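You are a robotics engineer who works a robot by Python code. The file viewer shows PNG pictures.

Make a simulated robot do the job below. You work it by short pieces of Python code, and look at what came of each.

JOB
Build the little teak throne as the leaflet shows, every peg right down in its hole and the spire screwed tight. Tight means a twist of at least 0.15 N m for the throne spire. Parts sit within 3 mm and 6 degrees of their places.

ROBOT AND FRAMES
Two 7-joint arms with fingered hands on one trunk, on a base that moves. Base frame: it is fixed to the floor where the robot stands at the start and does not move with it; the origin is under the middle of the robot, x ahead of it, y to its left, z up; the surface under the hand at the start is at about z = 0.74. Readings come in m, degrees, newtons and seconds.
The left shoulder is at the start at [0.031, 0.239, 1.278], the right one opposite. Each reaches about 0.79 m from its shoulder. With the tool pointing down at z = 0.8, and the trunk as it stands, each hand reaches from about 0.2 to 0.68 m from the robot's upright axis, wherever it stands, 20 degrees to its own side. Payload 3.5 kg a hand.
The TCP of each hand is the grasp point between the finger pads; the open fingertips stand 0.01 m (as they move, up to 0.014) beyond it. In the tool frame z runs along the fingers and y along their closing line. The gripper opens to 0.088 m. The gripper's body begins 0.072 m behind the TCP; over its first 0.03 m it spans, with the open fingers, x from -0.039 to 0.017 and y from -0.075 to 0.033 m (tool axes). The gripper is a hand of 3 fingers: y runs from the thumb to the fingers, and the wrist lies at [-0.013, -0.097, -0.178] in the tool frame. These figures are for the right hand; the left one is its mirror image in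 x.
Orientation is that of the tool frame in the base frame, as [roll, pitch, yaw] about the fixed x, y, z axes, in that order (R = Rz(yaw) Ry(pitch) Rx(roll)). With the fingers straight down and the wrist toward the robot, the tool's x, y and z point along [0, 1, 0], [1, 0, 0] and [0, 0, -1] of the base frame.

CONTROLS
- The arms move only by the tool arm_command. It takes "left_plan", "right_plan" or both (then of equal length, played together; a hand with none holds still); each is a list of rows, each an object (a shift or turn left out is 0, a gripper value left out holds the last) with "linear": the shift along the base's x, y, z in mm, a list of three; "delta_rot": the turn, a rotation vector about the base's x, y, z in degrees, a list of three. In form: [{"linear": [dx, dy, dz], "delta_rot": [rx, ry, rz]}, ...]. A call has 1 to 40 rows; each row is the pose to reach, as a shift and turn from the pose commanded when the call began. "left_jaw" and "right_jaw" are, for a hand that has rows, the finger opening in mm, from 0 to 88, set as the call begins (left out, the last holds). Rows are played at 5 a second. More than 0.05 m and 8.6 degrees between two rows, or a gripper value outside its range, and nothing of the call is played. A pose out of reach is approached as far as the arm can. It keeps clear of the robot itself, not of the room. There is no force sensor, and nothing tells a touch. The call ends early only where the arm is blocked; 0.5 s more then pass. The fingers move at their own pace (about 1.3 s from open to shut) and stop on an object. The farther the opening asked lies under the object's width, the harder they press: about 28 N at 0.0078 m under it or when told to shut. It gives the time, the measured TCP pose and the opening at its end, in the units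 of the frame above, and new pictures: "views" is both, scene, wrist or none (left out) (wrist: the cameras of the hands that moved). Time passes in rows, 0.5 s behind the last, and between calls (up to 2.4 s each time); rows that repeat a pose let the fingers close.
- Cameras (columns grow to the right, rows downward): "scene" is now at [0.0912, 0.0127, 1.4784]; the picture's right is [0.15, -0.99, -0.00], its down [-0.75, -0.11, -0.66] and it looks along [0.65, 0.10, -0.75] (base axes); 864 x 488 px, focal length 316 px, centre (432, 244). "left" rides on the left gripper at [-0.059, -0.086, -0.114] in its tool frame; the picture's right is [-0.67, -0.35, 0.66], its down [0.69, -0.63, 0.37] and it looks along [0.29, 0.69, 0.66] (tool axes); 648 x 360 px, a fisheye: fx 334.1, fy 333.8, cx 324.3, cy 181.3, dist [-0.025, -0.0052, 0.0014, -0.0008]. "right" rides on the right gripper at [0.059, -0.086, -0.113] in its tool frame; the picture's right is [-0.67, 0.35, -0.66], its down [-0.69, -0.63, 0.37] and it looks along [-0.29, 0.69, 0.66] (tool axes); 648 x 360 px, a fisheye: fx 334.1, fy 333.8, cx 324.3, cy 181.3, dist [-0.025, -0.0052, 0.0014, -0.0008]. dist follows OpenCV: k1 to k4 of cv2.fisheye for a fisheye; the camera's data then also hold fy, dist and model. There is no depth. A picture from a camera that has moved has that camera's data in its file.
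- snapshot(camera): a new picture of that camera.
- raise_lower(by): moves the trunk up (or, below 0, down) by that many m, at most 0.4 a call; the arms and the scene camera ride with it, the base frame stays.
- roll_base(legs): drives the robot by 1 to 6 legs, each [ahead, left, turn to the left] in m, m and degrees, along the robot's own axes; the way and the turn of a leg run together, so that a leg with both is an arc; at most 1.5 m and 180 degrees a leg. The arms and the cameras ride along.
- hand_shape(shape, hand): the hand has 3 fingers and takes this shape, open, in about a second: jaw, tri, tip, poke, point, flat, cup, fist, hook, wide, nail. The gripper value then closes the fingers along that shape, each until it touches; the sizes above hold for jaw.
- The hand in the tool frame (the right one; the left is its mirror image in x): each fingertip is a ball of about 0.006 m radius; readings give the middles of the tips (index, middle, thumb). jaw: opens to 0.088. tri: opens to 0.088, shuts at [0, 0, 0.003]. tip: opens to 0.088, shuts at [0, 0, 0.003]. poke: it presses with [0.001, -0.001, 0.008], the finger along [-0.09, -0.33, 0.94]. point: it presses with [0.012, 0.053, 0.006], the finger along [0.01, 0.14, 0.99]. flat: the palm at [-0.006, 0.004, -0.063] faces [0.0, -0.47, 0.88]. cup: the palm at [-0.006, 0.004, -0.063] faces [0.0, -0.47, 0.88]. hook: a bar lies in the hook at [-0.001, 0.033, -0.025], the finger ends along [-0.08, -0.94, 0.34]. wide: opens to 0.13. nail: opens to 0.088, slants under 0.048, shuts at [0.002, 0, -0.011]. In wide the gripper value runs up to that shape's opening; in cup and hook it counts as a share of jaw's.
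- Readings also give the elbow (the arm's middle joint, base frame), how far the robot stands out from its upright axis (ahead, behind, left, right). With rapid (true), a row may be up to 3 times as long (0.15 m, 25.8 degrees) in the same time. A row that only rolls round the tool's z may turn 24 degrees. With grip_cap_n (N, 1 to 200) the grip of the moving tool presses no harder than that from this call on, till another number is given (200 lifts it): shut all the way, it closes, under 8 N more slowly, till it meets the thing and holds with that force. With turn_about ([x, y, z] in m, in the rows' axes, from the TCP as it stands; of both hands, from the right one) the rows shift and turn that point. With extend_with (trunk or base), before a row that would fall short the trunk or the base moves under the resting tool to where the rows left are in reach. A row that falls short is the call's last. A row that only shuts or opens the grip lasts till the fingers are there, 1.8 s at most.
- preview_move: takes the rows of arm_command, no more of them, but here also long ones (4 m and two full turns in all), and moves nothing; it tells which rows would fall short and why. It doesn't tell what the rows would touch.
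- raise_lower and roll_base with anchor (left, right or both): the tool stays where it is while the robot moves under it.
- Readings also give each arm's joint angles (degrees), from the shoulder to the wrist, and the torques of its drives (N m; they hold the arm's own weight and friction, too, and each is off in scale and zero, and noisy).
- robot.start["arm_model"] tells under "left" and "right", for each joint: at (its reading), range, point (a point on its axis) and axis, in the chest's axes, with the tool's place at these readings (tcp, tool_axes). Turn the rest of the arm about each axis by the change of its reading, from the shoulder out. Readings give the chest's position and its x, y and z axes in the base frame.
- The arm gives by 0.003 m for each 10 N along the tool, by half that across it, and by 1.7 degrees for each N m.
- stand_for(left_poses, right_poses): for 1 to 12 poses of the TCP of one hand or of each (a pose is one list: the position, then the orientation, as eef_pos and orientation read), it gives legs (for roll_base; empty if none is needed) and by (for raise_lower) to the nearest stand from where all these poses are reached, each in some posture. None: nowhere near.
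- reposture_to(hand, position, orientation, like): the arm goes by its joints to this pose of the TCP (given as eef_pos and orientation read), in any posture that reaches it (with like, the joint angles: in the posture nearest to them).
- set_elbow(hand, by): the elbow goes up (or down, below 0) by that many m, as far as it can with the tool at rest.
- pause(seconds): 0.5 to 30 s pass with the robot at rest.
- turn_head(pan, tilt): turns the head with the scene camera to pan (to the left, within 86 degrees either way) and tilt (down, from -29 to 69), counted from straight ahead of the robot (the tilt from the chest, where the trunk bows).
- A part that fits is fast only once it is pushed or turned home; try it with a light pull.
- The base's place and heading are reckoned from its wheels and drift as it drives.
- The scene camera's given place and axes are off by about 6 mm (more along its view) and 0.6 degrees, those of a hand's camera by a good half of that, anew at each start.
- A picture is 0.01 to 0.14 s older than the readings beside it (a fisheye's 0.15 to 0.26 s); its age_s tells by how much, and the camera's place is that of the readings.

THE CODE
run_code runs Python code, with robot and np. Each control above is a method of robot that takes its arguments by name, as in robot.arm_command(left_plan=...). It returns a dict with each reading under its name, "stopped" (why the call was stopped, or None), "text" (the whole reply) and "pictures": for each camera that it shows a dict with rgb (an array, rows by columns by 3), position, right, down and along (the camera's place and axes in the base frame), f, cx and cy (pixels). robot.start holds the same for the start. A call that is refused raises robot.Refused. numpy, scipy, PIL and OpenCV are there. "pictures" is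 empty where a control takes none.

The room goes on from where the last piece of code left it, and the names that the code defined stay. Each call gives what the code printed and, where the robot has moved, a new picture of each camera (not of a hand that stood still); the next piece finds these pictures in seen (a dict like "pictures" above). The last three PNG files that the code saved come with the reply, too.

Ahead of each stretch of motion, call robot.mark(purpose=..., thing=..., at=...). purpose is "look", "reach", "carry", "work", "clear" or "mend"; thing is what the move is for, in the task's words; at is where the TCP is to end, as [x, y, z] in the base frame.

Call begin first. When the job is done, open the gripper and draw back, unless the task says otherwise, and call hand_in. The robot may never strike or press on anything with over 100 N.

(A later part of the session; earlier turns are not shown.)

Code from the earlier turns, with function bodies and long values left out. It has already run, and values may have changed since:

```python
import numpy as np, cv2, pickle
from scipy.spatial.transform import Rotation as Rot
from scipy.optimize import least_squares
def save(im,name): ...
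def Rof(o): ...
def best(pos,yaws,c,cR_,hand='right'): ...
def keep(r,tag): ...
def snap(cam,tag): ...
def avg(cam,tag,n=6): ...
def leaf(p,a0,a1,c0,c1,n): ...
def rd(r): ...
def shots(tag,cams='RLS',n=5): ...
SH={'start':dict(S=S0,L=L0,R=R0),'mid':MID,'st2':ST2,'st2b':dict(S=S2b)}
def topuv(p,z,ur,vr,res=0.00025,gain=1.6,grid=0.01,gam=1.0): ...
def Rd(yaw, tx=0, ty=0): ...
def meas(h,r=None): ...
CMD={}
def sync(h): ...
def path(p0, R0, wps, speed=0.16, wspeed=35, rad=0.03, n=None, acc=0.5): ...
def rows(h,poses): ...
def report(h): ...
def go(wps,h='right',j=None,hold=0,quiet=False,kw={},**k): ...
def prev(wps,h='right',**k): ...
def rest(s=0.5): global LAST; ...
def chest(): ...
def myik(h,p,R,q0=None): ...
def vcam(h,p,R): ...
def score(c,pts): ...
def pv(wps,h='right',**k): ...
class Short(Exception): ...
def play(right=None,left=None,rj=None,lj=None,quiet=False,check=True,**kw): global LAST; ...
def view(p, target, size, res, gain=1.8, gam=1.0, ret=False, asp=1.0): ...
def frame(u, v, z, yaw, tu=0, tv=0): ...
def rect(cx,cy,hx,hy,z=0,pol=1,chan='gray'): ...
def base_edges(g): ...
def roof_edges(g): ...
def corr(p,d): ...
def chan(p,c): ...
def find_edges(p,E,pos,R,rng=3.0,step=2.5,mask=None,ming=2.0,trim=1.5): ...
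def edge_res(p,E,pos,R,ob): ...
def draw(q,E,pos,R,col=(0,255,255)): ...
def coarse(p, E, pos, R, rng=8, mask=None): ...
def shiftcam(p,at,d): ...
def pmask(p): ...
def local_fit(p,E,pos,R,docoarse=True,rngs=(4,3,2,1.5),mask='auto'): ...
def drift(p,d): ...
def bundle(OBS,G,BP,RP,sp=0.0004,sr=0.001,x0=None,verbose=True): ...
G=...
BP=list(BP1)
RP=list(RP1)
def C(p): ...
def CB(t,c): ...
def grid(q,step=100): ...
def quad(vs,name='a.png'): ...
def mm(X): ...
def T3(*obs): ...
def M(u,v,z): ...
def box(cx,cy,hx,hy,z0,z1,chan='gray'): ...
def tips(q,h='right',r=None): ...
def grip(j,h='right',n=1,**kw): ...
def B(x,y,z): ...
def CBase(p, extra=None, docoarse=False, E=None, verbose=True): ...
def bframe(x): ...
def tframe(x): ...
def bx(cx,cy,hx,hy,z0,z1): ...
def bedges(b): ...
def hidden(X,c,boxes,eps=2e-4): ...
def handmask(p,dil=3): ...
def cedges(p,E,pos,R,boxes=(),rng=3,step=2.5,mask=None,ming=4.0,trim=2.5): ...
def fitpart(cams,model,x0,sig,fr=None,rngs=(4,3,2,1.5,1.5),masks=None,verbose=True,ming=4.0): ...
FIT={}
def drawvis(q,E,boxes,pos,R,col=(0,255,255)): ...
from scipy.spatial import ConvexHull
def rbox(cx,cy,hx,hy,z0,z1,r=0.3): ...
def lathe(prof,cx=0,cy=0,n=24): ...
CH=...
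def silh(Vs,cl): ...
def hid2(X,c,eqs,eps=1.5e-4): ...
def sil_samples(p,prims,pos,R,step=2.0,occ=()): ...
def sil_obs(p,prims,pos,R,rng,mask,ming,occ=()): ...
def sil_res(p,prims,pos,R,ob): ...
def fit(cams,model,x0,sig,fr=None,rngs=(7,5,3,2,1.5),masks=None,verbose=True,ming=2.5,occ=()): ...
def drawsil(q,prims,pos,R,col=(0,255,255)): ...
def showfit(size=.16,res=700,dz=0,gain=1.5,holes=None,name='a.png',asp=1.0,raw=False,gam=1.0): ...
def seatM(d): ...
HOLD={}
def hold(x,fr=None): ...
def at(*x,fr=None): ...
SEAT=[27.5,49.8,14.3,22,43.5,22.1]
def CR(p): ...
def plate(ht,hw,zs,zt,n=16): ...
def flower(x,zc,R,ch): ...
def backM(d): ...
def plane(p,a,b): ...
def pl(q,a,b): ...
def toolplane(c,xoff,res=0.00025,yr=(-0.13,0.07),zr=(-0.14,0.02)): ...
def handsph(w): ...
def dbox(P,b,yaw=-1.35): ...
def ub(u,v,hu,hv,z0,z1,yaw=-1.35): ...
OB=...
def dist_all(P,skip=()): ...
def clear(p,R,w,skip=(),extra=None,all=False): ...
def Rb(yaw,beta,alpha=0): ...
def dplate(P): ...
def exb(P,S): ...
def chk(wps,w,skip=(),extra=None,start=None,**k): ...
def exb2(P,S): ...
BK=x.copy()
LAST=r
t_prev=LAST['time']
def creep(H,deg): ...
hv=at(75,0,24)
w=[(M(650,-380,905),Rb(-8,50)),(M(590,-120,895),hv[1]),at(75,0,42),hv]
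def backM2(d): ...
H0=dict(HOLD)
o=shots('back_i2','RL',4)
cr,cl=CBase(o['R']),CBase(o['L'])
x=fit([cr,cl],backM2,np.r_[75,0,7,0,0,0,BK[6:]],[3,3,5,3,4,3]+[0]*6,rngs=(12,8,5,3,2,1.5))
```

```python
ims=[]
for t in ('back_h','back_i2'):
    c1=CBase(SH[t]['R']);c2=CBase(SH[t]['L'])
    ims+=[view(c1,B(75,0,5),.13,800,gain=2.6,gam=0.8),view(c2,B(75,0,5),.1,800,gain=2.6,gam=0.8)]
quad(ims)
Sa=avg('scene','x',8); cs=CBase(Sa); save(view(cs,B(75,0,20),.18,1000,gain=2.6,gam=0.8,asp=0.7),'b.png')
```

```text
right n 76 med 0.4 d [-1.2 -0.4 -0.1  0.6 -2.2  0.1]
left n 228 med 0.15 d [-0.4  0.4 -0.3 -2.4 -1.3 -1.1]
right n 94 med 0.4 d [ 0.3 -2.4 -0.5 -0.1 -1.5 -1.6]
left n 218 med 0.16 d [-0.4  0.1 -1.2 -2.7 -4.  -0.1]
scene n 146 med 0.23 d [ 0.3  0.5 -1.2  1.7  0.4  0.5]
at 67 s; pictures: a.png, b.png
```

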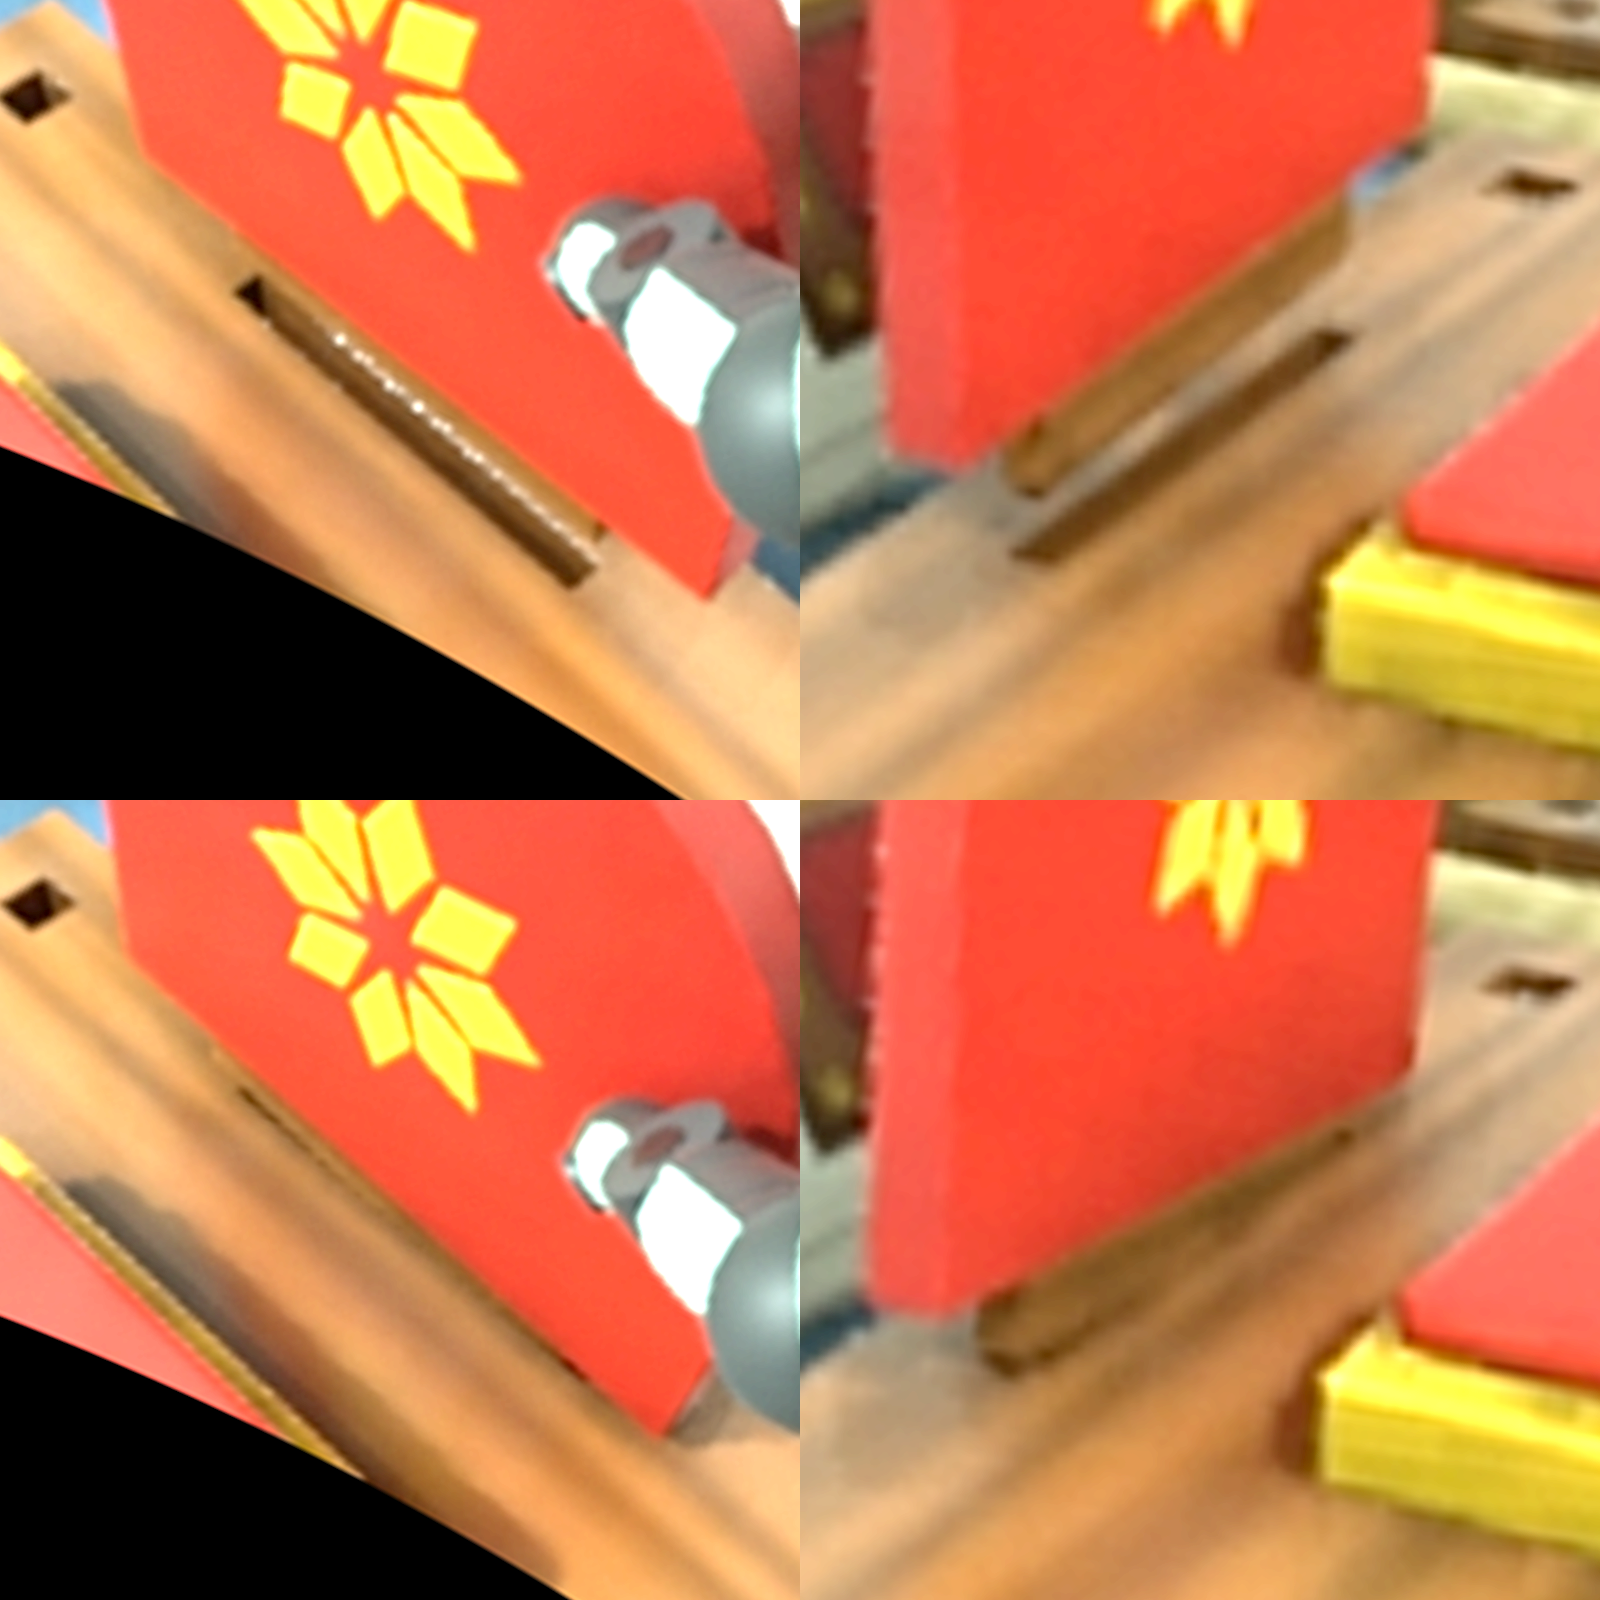

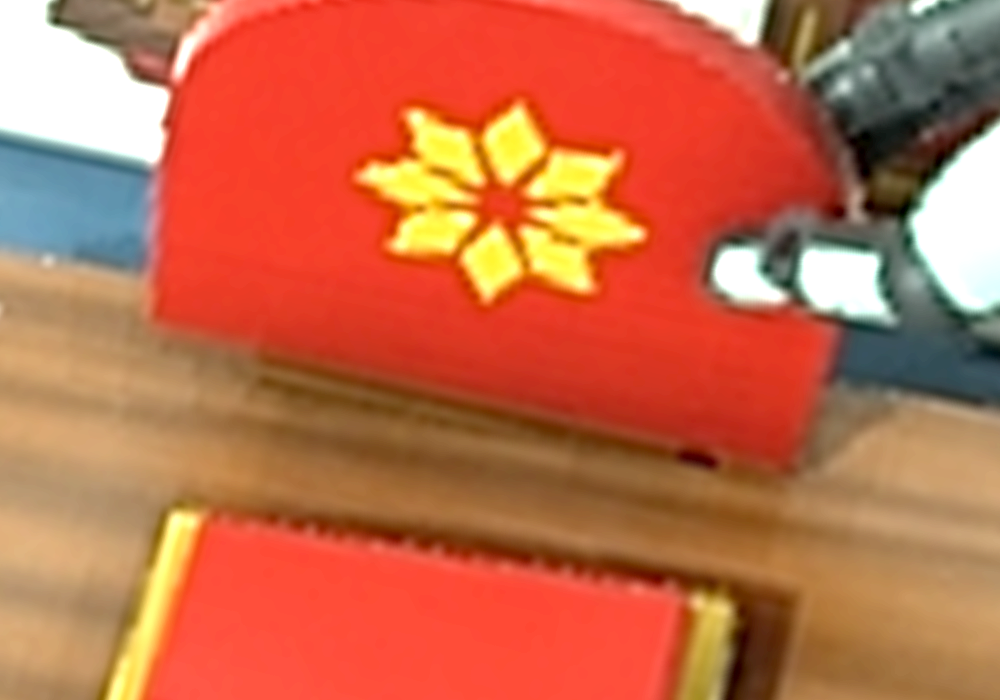

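```python
def shift(a,b,box):
    x0,y0,x1,y1=box; A=cv2.cvtColor(a['rgb'],cv2.COLOR_RGB2GRAY).astype(np.float32)[y0:y1,x0:x1]; Bq=cv2.cvtColor(b['rgb'],cv2.COLOR_RGB2GRAY).astype(np.float32)[y0:y1,x0:x1]
    Mx=np.eye(2,3,dtype=np.float32); cc,Mx=cv2.findTransformECC(A,Bq,Mx,cv2.MOTION_TRANSLATION); return Mx[:,2].round(2)
for t in ('back_up2','back_h','back_i','back_i2'):
    print(t,'leaflet',shift(SH['w3']['L'],SH[t]['L'],(130,30,330,110)),'base',shift(SH['w3']['L'],SH[t]['L'],(420,190,630,310)))
x=fit([cr,cl,cs],backM2,x,[3,3,5,3,4,3]+[0]*6,rngs=(5,3,2,1.5))
p,R=CMD['right']; ey=frame(*BP)[1][:,1]
go([(p-ey*0.008+[0,0,0.001],R)],speed=0.02); rest(); o=shots('back_i3','RLS',4)
cr,cl,cs=CBase(o['R']),CBase(o['L']),CBase(o['S'])
x=fit([cr,cl,cs],backM2,x+np.r_[0,-4,np.zeros(10)],[3,3,5,3,4,3]+[0]*6,rngs=(10,7,5,3,2,1.5))
quad([view(c,B(75,0,10),.15,750,gain=2.3,gam=0.8) for c in (cl,cs)])
```

```text
back_up2 leaflet [-0.12 -0.01] base [-0.15 -0.11]
back_h leaflet [ 0.42 -0.49] base [ 0.27 -0.9 ]
back_i leaflet [ 0.39 -0.26] base [ 0.15 -0.77]
back_i2 leaflet [ 0.09 -0.25] base [ 0.19 -0.43]
fit [76.0, 3.64, 11.97, 0.81, 6.6, -0.45, 4.92, 59.76, 53.33, 104.63, 54.23, 27.24] 
 sd [0.06, 0.12, 0.08, 0.06, 0.11, 0.06, 0.0, 0.0, 0.0, 0.0, 0.0, 0.0] [(553, 0.22), (222, 0.53), (159, 0.58)]
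right at [558.2  17.5 845.1] err uvz [1.2 0.5 1.7] rot [-0.3  0.2  0. ] w 0.0032 q [17, 14, 0, 120, 44, -73, 78] elb [ 0.25  -0.278  0.803]
right n 101 med 0.38 d [ 0.8 -3.  -0.1 -0.2 -0.2 -1. ]
left n 215 med 0.18 d [ 0.3 -0.3 -1.  -1.9 -2.1  0. ]
scene n 143 med 0.24 d [ 0.2  0.5 -0.8  1.7  0.1  0.2]
fit [76.44, -2.47, 11.19, 0.67, 5.72, -0.04, 4.92, 59.76, 53.33, 104.63, 54.23, 27.24] 
 sd [0.06, 0.12, 0.08, 0.06, 0.12, 0.06, 0.0, 0.0, 0.0, 0.0, 0.0, 0.0] [(550, 0.22), (183, 0.45), (147, 0.74)]
at 68 s; pictures: scene, right, a.png
```

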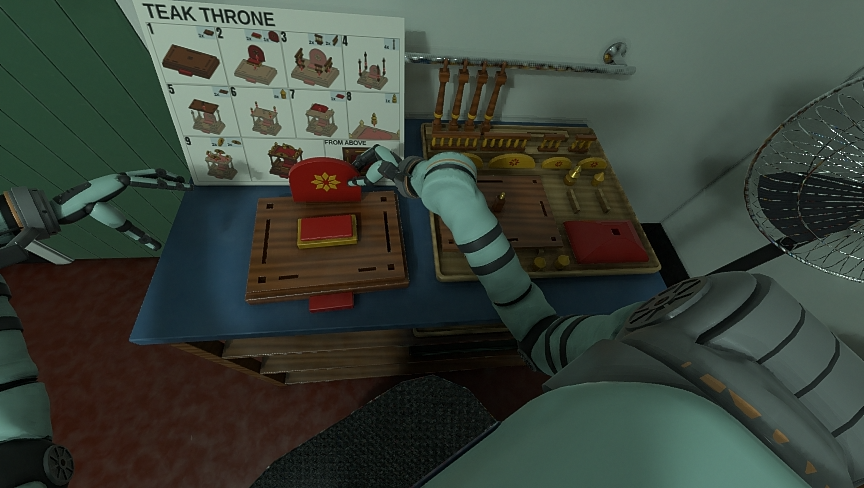

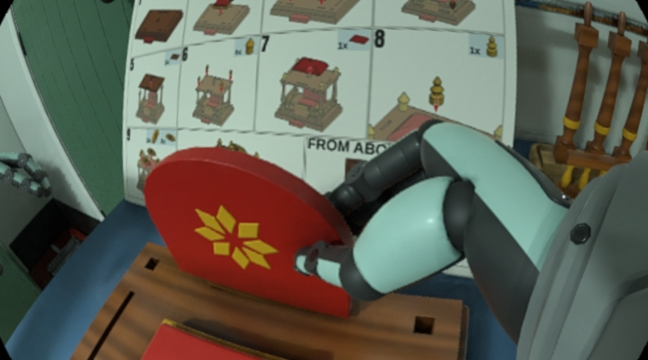

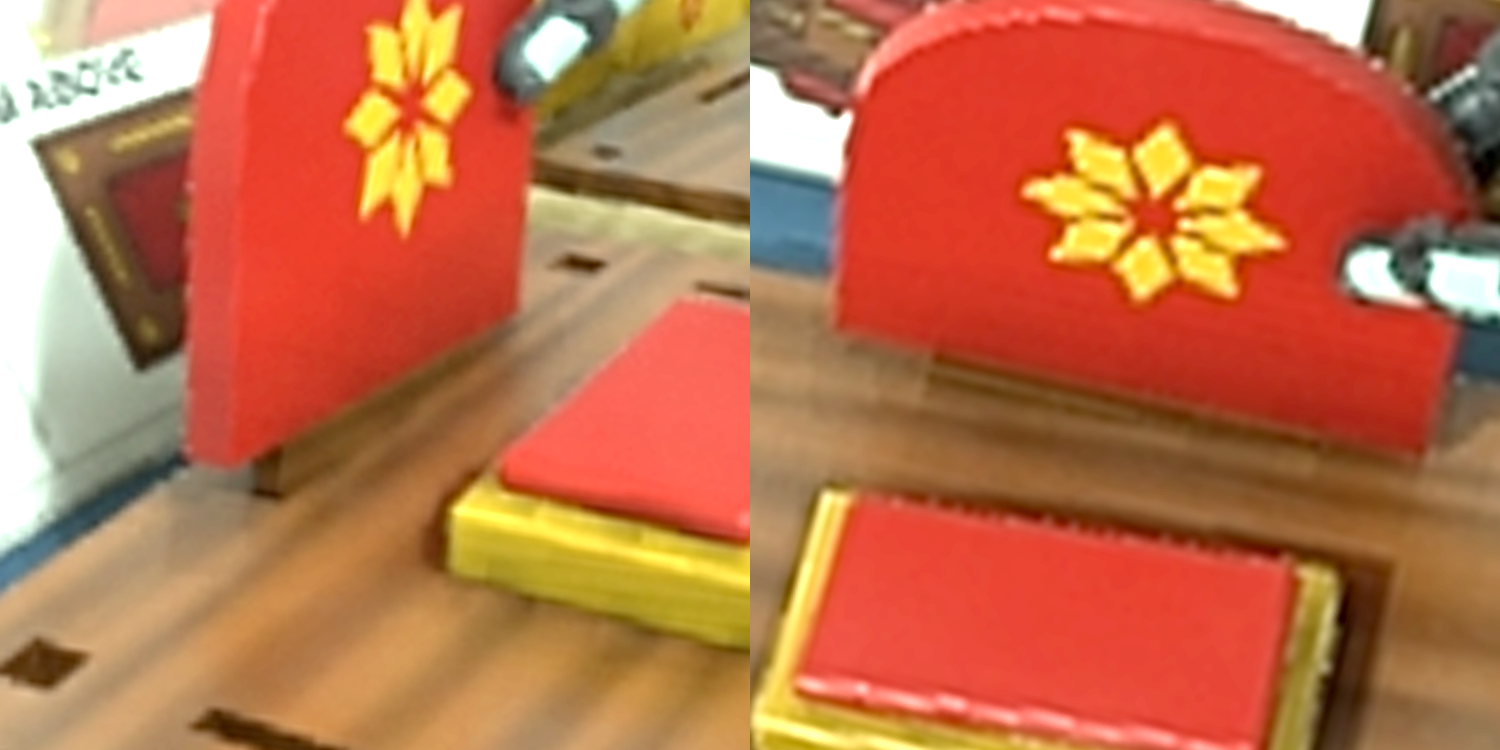

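```python
hold(x)
play(right=[at(76.4,-2.0,10,0.6,4),at(76.4,-1.6,8.5,0.6,2),at(76.4,-1.2,7,0.6,0),at(76.4,-1.1,4.5,0.6,0),at(76.4,-1.1,2,0.6,0),at(76.4,-1.1,0,0.6,0),at(76.4,-1.1,-1,0.6,0)]); rest(); o=shots('back_i4','RLS',4); print(LAST['right_joint torques'])
cr,cl,cs=CBase(o['R']),CBase(o['L']),CBase(o['S'])
x=fit([cl,cs],backM2,np.r_[75,0,1,0,0,0,BK[6:]],[3,3,5,3,4,3]+[0]*6,rngs=(7,5,3,2,1.5))
x2=fit([cr],backM2,np.r_[75,0,1,0,0,0,BK[6:]],[3,3,5,3,4,3]+[0]*6,rngs=(10,7,5,3,2,1.5))
quad([view(c,B(75,0,10),.15,750,gain=2.3,gam=0.8) for c in (cl,cs)])
```

```text
part in tool [-13.5  -2.3  69.6] [  3.3 -48.   -3.4]
right at [558.2  24.  838.9] err uvz [1.7 0.2 3.1] rot [ 0.2 -0.2 -0.1] w 0.002 q [19, 13, -2, 120, 41, -78, 80] elb [ 0.256 -0.273  0.802]
[4.37, 2.61, 1.01, 2.54, -0.04, -0.39, 0.0]
right n 95 med 0.35 d [ 0.8 -2.4 -0.4 -0.  -0.5  0.5]
left n 210 med 0.2 d [ 0.1 -0.4 -1.2 -1.9 -2.1  0.5]
scene n 129 med 0.2 d [ 0.3  0.5 -0.8  1.6  0.1  0.4]
fit [75.9, -0.07, 0.57, -0.11, 0.28, 0.33, 4.92, 59.76, 53.33, 104.63, 54.23, 27.24] 
 sd [0.16, 0.23, 0.13, 0.13, 0.21, 0.15, 0.0, 0.0, 0.0, 0.0, 0.0, 0.0] [(248, 0.2), (169, 0.19)]
fit [76.1, -3.15, 3.16, -0.4, -0.05, 0.2, 4.92, 59.76, 53.33, 104.63, 54.23, 27.24] 
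 sd [0.08, 0.16, 0.14, 0.07, 0.12, 0.07, 0.0, 0.0, 0.0, 0.0, 0.0, 0.0] [(539, 0.21)]
at 70 s; pictures: scene, right, a.png
```

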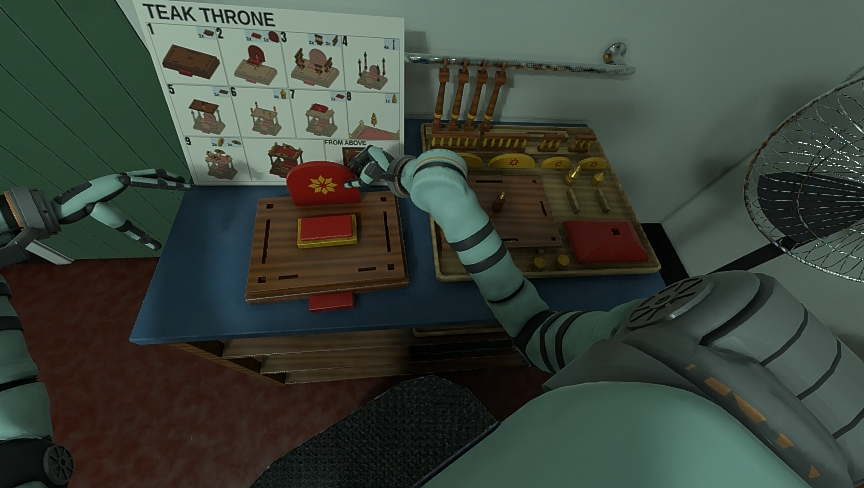

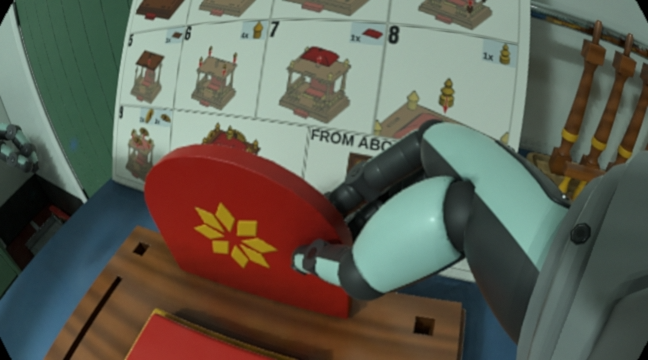

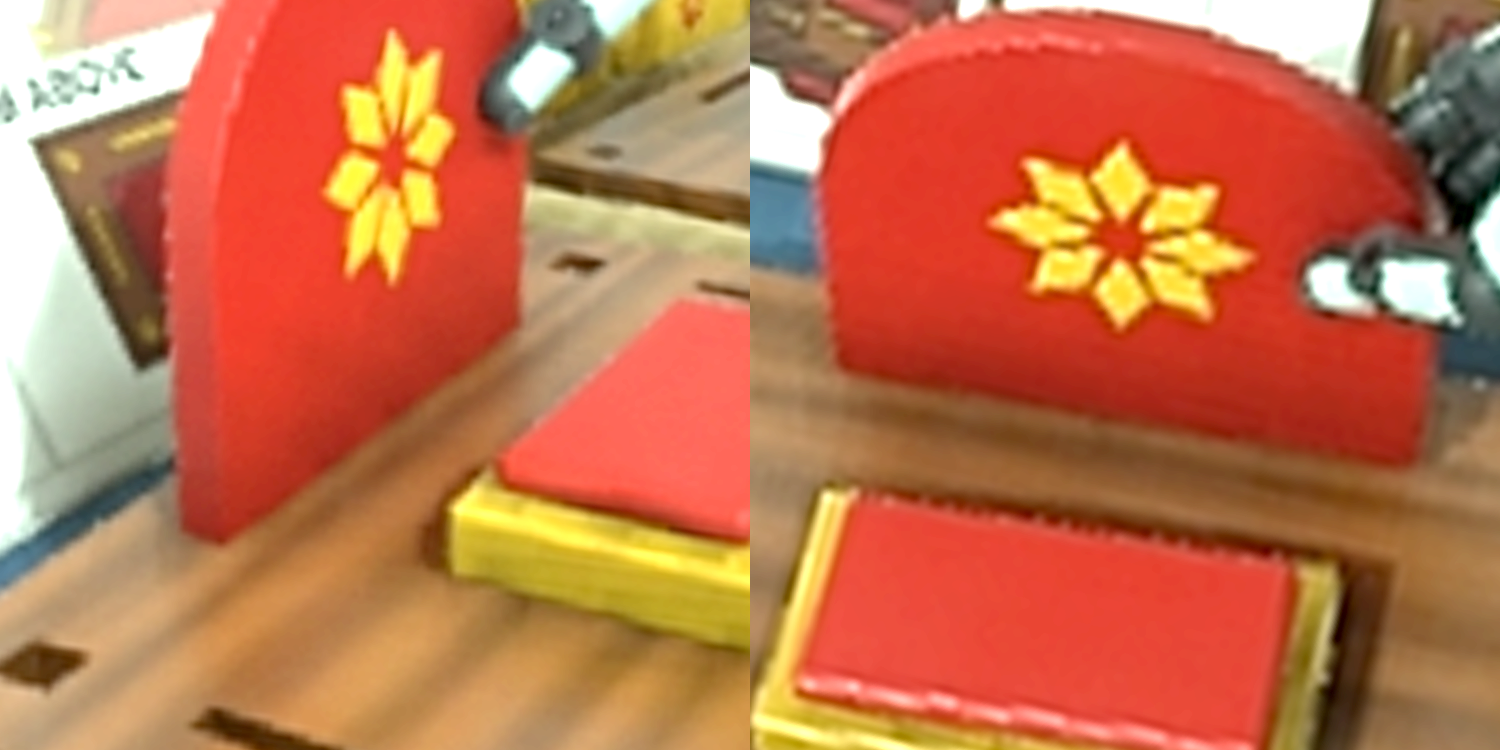

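```python
print(LAST['right_fingertips'])
robot.mark(purpose="clear",thing="backrest",at=(CMD['right'][0]+M(-5,-50,35)).tolist())
play(right=[(CMD['right'][0]+[0,0,0.002],CMD['right'][1])]*2,rj=26,check=False)
CH['b']=np.array([1,0,-1.])
def tierM(d): return [(rbox(0,0,d[0],d[1],d[2],0,0.8),'b'),(rbox(0,0,d[3],d[4],-40,d[2],0.8),'b')]
def bluemask(c):
    im=cv2.GaussianBlur(c['rgb'],(0,0),0.8).astype(int); m=((im[...,2]-im[...,0])>15).astype(np.uint8); m=cv2.morphologyEx(m,cv2.MORPH_OPEN,np.ones((3,3),np.uint8)); return cv2.dilate(m,np.ones((7,7),np.uint8))
cams=[CB('low2','R'),CB('w3','L'),CB('low2','L'),CB('w3','S'),CB('st2','R'),CB('mid','L')]
x=fit(cams,tierM,[0,0,0,0,0,0,97,127,-20,105,135],[0]*6+[3,3,5,3,3],masks=[bluemask(c) for c in cams]); TIER=x[6:].copy()
FIT['cams']=FIT['cams'][:2]; showfit(size=.34,res=750,dz=-10)
```

```text
[[0.005, 0.0044, 0.0026], [-0.0124, 0.0054, 0.0032], [0.0014, -0.0111, 0.0019]]
right at [557.9  23.9 838.8] err uvz [1.4 0.1 1. ] rot [-0.1 -0.2 -0.1] w 0.0136 q [19, 13, -2, 120, 41, -79, 80] elb [ 0.256 -0.273  0.802]
fit [0.0, 0.0, 0.0, 0.0, 0.0, 0.0, 95.56, 127.2, -14.68, 101.94, 133.59] 
 sd [0.0, 0.0, 0.0, 0.0, 0.0, 0.0, 0.05, 0.09, 0.21, 0.04, 0.06] [(278, 0.2), (228, 0.18), (121, 0.54), (246, 0.13), (253, 0.13), (400, 0.12)]
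at 71 s; pictures: scene, right, a.png
```

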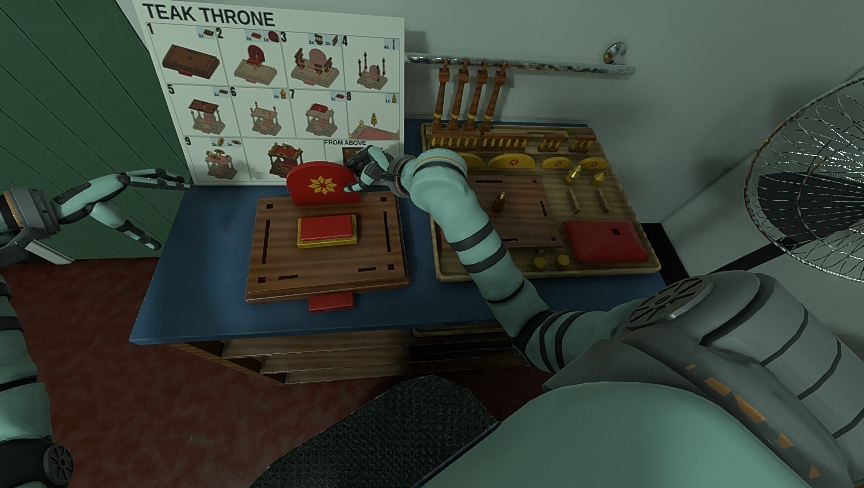

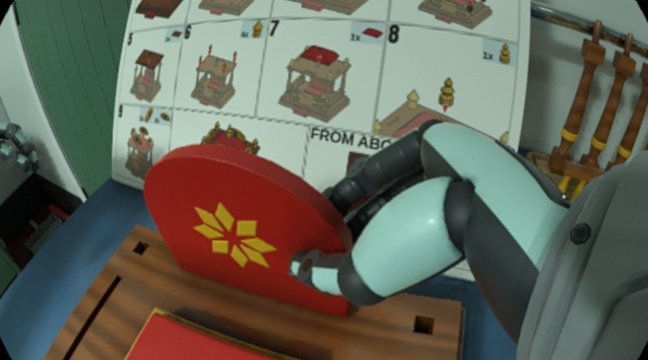

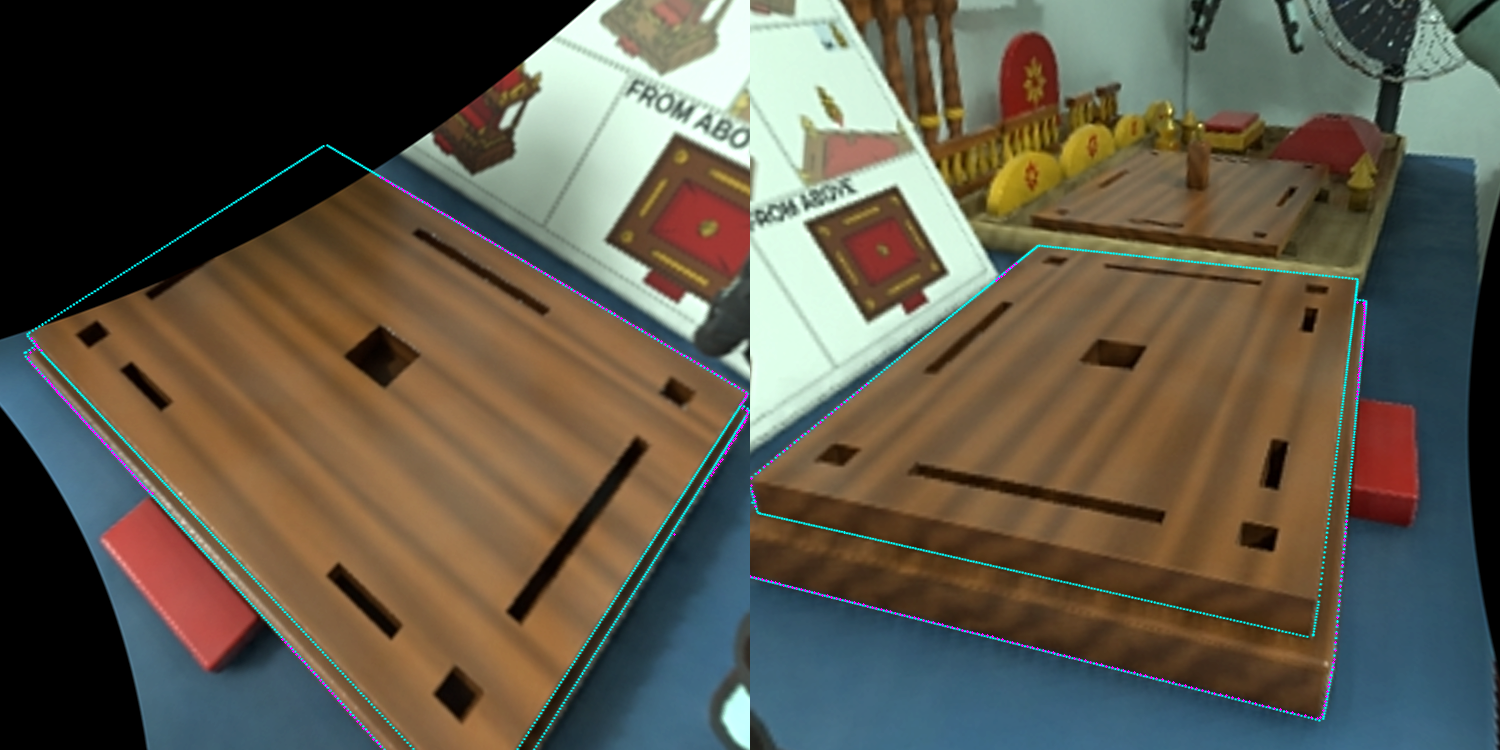

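```python
def bb(x,y,hx,hy,z0,z1):
    c=mm(B(x,y,0)); return ub(c[0],c[1],hx,hy,780.2+z0,780.2+z1,BP[3])
OB['back']=bb(75,0,5,61,0,106)
p,R=CMD['right']
w=[(p+M(0,-42,22),R),(M(600,-120,870),Rb(0,25)),(M(690,-300,852),Rd(-1.35)),(M(713,-324.5,838),Rd(-1.35))]
chk(w,24,skip=('back',),rad=0.02)
robot.mark(purpose="reach",thing="long railing",at=M(713,-324.5,810).tolist())
go(w,j=24,speed=0.18,rad=0.02); rest(); o=shots('lr2_pre','RLS')
T=M(714,-324.5,790)
cr=C(o['R'])
quad([view(cr,T,.14,800,gain=2.2),view(CB('w2','R'),M(717,-205,790),.14,800,gain=2.2),view(CB('w3','R'),M(712,-438,790),.14,800,gain=2.2),view(C(SH['back_pre']['R']),M(712,-400,790),.14,800,gain=2.2)])
```

```text
min clear 16.6 pil4 at [ 713.  -324.5  838. ]
right at [ 715.2 -323.8  837.5] err uvz [ 2.2  0.7 -0.5] rot [-0.2  0.2 -0.3] w 0.0269 q [26, 51, 15, 89, 62, -95, 50] elb [ 0.356 -0.41   0.922]
at 76 s; pictures: scene, right, a.png
```

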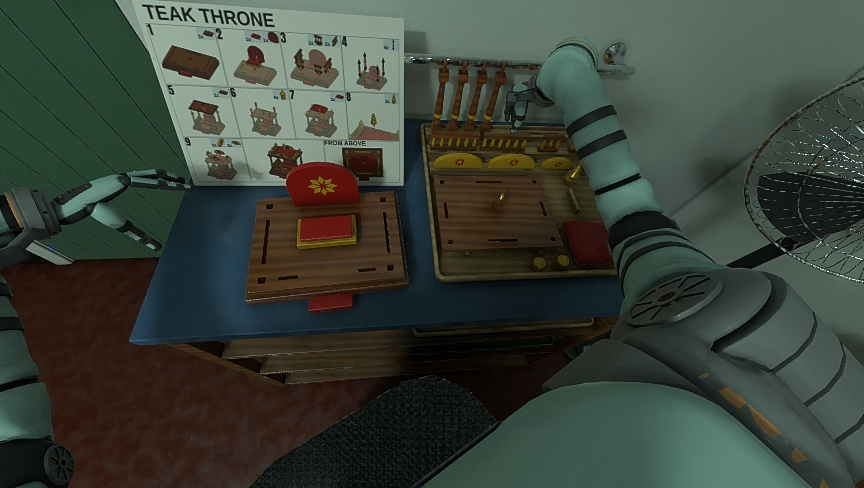

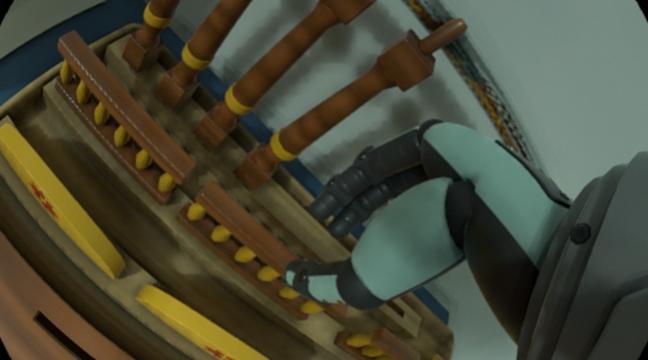

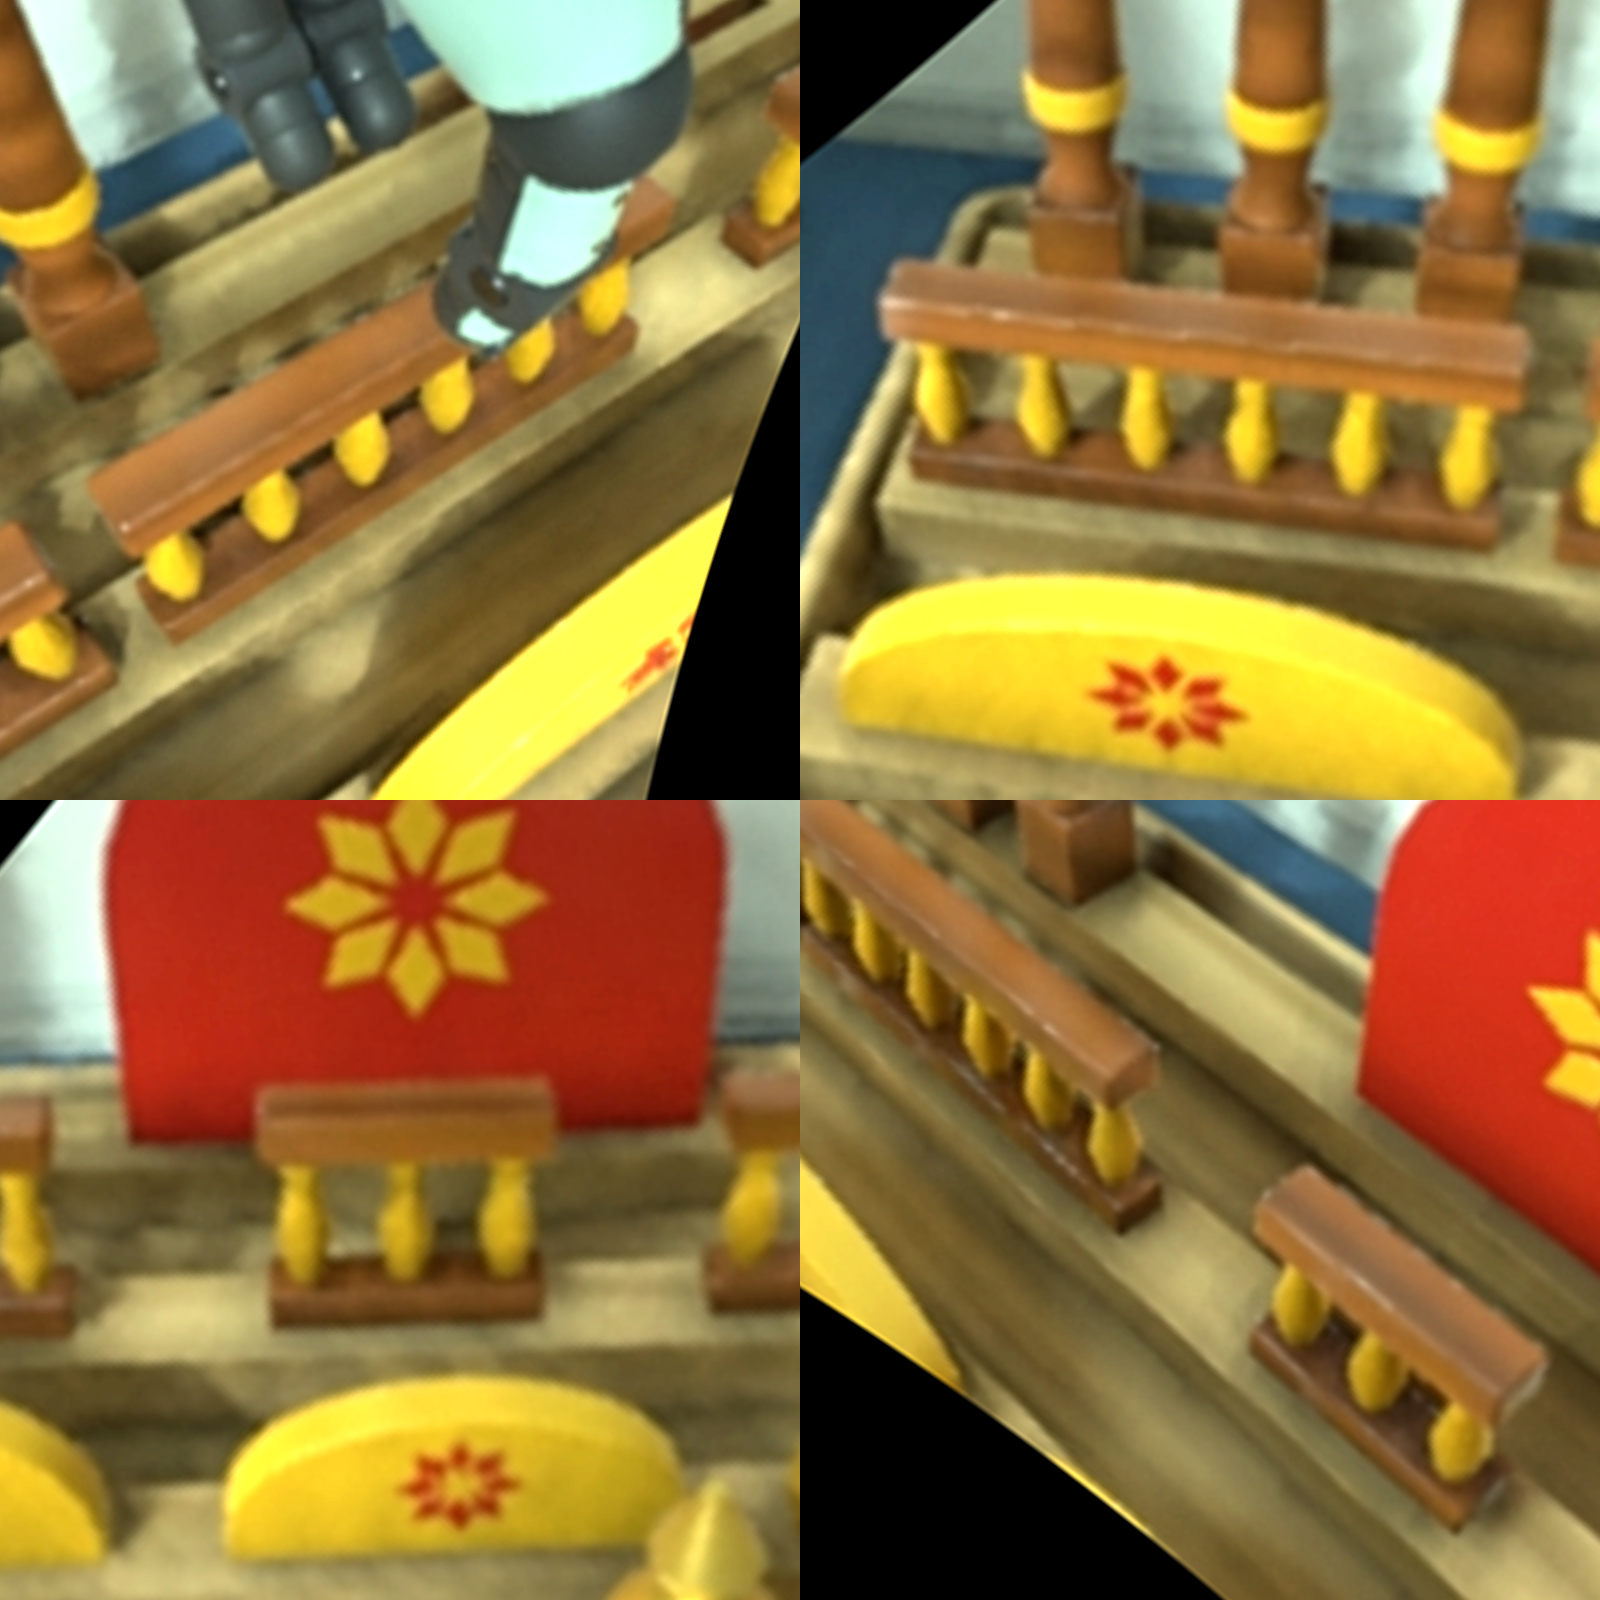

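```python
lib7=r'''
def xf(prims,x):
    R=Rot.from_euler('z',x[3],degrees=True).as_matrix() if len(x)>3 else np.eye(3)
    return [(v[0]@R.T+np.array(x[:3])/1000,)+tuple(v[1:2]) for v in prims]
def worldeq(prims,pos,R): return [ConvexHull(pos+v[0]@R.T).equations for v in prims]
def jfit(cams,model,x0,sig,fr=None,rngs=(7,5,3,2,1.5),ref='base',sp=0.001,sr=0.0025,verbose=True,ming=2.5,masks=None,wpart=1.0,occ=()):
    """joint fit of a part and the camera corrections; ref: fixed scene features"""
    fr=fr or bframe; x0=np.array(x0,float); sig=np.array(sig,float); x=x0.copy(); free=sig>0; nf=free.sum(); nc=len(cams); D=np.zeros((nc,6))
    masks=masks or [handmask(c,2) for c in cams]
    refs=REFS[ref]() if ref else []
    for c in cams: chan(c,'gray')
    for it,rg in enumerate(rngs):
        pr=model(x[6:]) if model else []; F=fr(x); cc=[corr(c,d) for c,d in zip(cams,D)]
        peq=worldeq(pr,*F); seq=[e for r_ in refs if r_[0]=='prims' for e in worldeq(r_[1],*r_[2])]
        obs=[sil_obs(c,pr,*F,rg,mk,ming,occ=[e for r_ in refs if r_[0]=='prims' and r_[3]!='nocc' for e in worldeq(r_[1],*r_[2])]+list(occ)) if pr else np.zeros((0,8)) for c,mk in zip(cc,masks)]
        rob=[]; rr=min(rg,4)
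        for k,(c,mk) in enumerate(zip(cc,masks)):
            for kind,Mo,Fr,opt in refs:
                if kind=='holes':
                    ob=find_edges(c,Mo,*Fr,rng=rr,mask=mk if c['cam']=='scene' else (HMK(c,mk)),ming=3)
                    if len(ob):
                        A=np.array([e[0] for e in Mo]);Bq=np.array([e[1] for e in Mo]); i=ob[:,0].astype(int); X=(A[i]+ob[:,1:2]*(Bq[i]-A[i]))@Fr[1].T+Fr[0]+[0,0,5e-4]
                        ob=ob[~hid2(X,c['position'],peq+seq)]
                else:
                    m2=mk*bluemask(c) if opt=='blue' else mk
                    ob=sil_obs(c,Mo,*Fr,rr,m2,ming,occ=peq+[e for r_ in refs if r_[0]=='prims' and r_[1] is not Mo for e in worldeq(r_[1],*r_[2])])
                if len(ob)>3: rob.append((k,kind,Mo,Fr,ob))
        sc=max(0.4,rg/5)
        def rho(r): return np.sign(r)*np.sqrt(np.log1p(r*r))*0.6
        def f(y):
            z=x.copy(); z[:][free]=y[:nf]; Dz=y[nf:].reshape(nc,6)*1e-3; cz=[corr(slim(c),d) for c,d in zip(cams,Dz)]; out=[]
            if model:
                prz=model(z[6:]); Fz=fr(z); out+=[wpart*rho(sil_res(c,prz,*Fz,ob)/sc) for c,ob in zip(cz,obs) if len(ob)]
            for k,kind,Mo,Fr,ob in rob:
                out.append(rho(edge_res(cz[k],Mo,*Fr,ob)/sc) if kind=='holes' else 0.6*rho(sil_res(cz[k],Mo,*Fr,ob)/sc))
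            return np.concatenate(out+[(y[:nf]-x0[free])/sig[free],(Dz/np.r_[[sp]*3,[sr]*3]).ravel()])
        s=least_squares(f,np.r_[x[free],D.ravel()*1e3],max_nfev=10); x[free]=s.x[:nf]; D=s.x[nf:].reshape(nc,6)*1e-3
    sd=np.zeros(len(x)); sd[free]=np.sqrt(np.diag(np.linalg.inv(s.jac.T@s.jac)))[:nf]; cc=[corr(c,d) for c,d in zip(cams,D)]
    if verbose:
        if model: print('fit',x.round(2).tolist(),'\n sd',sd.round(2).tolist())
        for k,c in enumerate(cc):
            print('  ',c['cam'],(D[k]*1e3).round(1),(len(obs[k]),float(np.median(np.abs(sil_res(c,model(x[6:]),*fr(x),obs[k]))).round(2))) if len(obs[k]) else '',[(len(ob),float(np.median(np.abs((edge_res if kind=='holes' else sil_res)(c,Mo,*Fr,ob))).round(2))) for kk,kind,Mo,Fr,ob in rob if kk==k])
    FIT.update(x=x,obs=obs,cams=cc,model=model,fr=fr,sd=sd,D=D); return x
def slim(p): return {k:v for k,v in p.items() if k in('position','right','down','along','f','fy','cx','cy','dist','model')}
def HMK(c,mk):
    # dark holes must not be taken for the hand: only the teal/gray areas that are large
    m=(1-mk).astype(np.uint8); n,lab,st,_=cv2.connectedComponentsWithStats(m); big=np.isin(lab,[i for i in range(1,n) if st[i,4]>2500])
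    return (1-cv2.dilate(big.astype(np.uint8),np.ones((3,3),np.uint8)))
'''
exec(lib7); open('lib7.py','w').write(lib7)
STATIC=[]   # installed parts, in the base's frame
STATIC+=xf(seatM(SEAT),[5,0,0])
REFS={'base':lambda:[('holes',base_edges(G),frame(*BP),''),('prims',tierM(TIER),frame(*BP),'blue'),('prims',STATIC,frame(*BP),'')],
      'roof':lambda:[('holes',roof_edges(G),frame(*RP),'')]}
def railM(d,n=6,ct='t'):
    ht,hb,L,z1,z2,z3,pt,r,zb=d[:9]
    out=[(rbox(0,0,hb,L,0,z1,0.5),ct),(rbox(0,0,ht,L,z2,z3,1.0),ct)]
    for k in range(n):
        y=(k-(n-1)/2)*pt
        out.append((lathe([(2.4,z1+0.2),(r*.9,zb-4),(r,zb),(r*.85,zb+4),(2.5,z2-5)],0,y,12),'y',lambda X: (X[:,2]>z1+2)&(X[:,2]<z2-7)))
    return out
RL=[5.5,5,55,7,39,47,18.3,4.5,19]
cams=[C(o['R']),C(SH['w2']['R']),C(SH['w3']['R']),C(SH['back_pre']['R']),C(o['S']),C(SH['back_up2']['R'])]
x=jfit(cams[:5],railM,[714,-324.5,764,-1.35,0,0]+RL,[3,3,3,1,.3,2,1,1,2,2,3,3,1,1,3],fr=tframe,ref='roof',rngs=(5,3,2,1.5,1.5))
FIT['cams']=[FIT['cams'][i] for i in (0,1,3)];FIT['obs']=[FIT['obs'][i] for i in (0,1,3)]; showfit(size=.14,res=560,dz=24,gain=2.2)
```

```text
fit [715.35, -324.57, 764.74, -1.29, 0.03, 0.24, 5.95, 5.81, 54.52, 8.18, 35.71, 44.61, 19.21, 4.32, 16.75] 
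 sd [0.28, 0.18, 0.37, 0.12, 0.14, 0.28, 0.11, 0.12, 0.13, 0.37, 0.3, 0.28, 0.04, 0.06, 0.35]
   right [-0.8 -1.4  1.5 -0.   0.1  0.8] (347, 0.19) [(50, 0.08)]
   right [ 0.1  0.8 -0.4 -0.3  0.5 -0.6] (264, 0.2) [(126, 0.2)]
   right [ 0.8 -0.4 -0.5 -1.7  1.9  2. ] (141, 0.19) [(115, 0.25)]
   right [-0.9 -0.  -0.1  0.9 -1.3 -0.1] (145, 0.17) []
   scene [-0.1 -0.1 -0.3 -0.1  0.4 -0.8] (114, 0.1) [(82, 0.18)]
at 76 s; pictures: a.png
```

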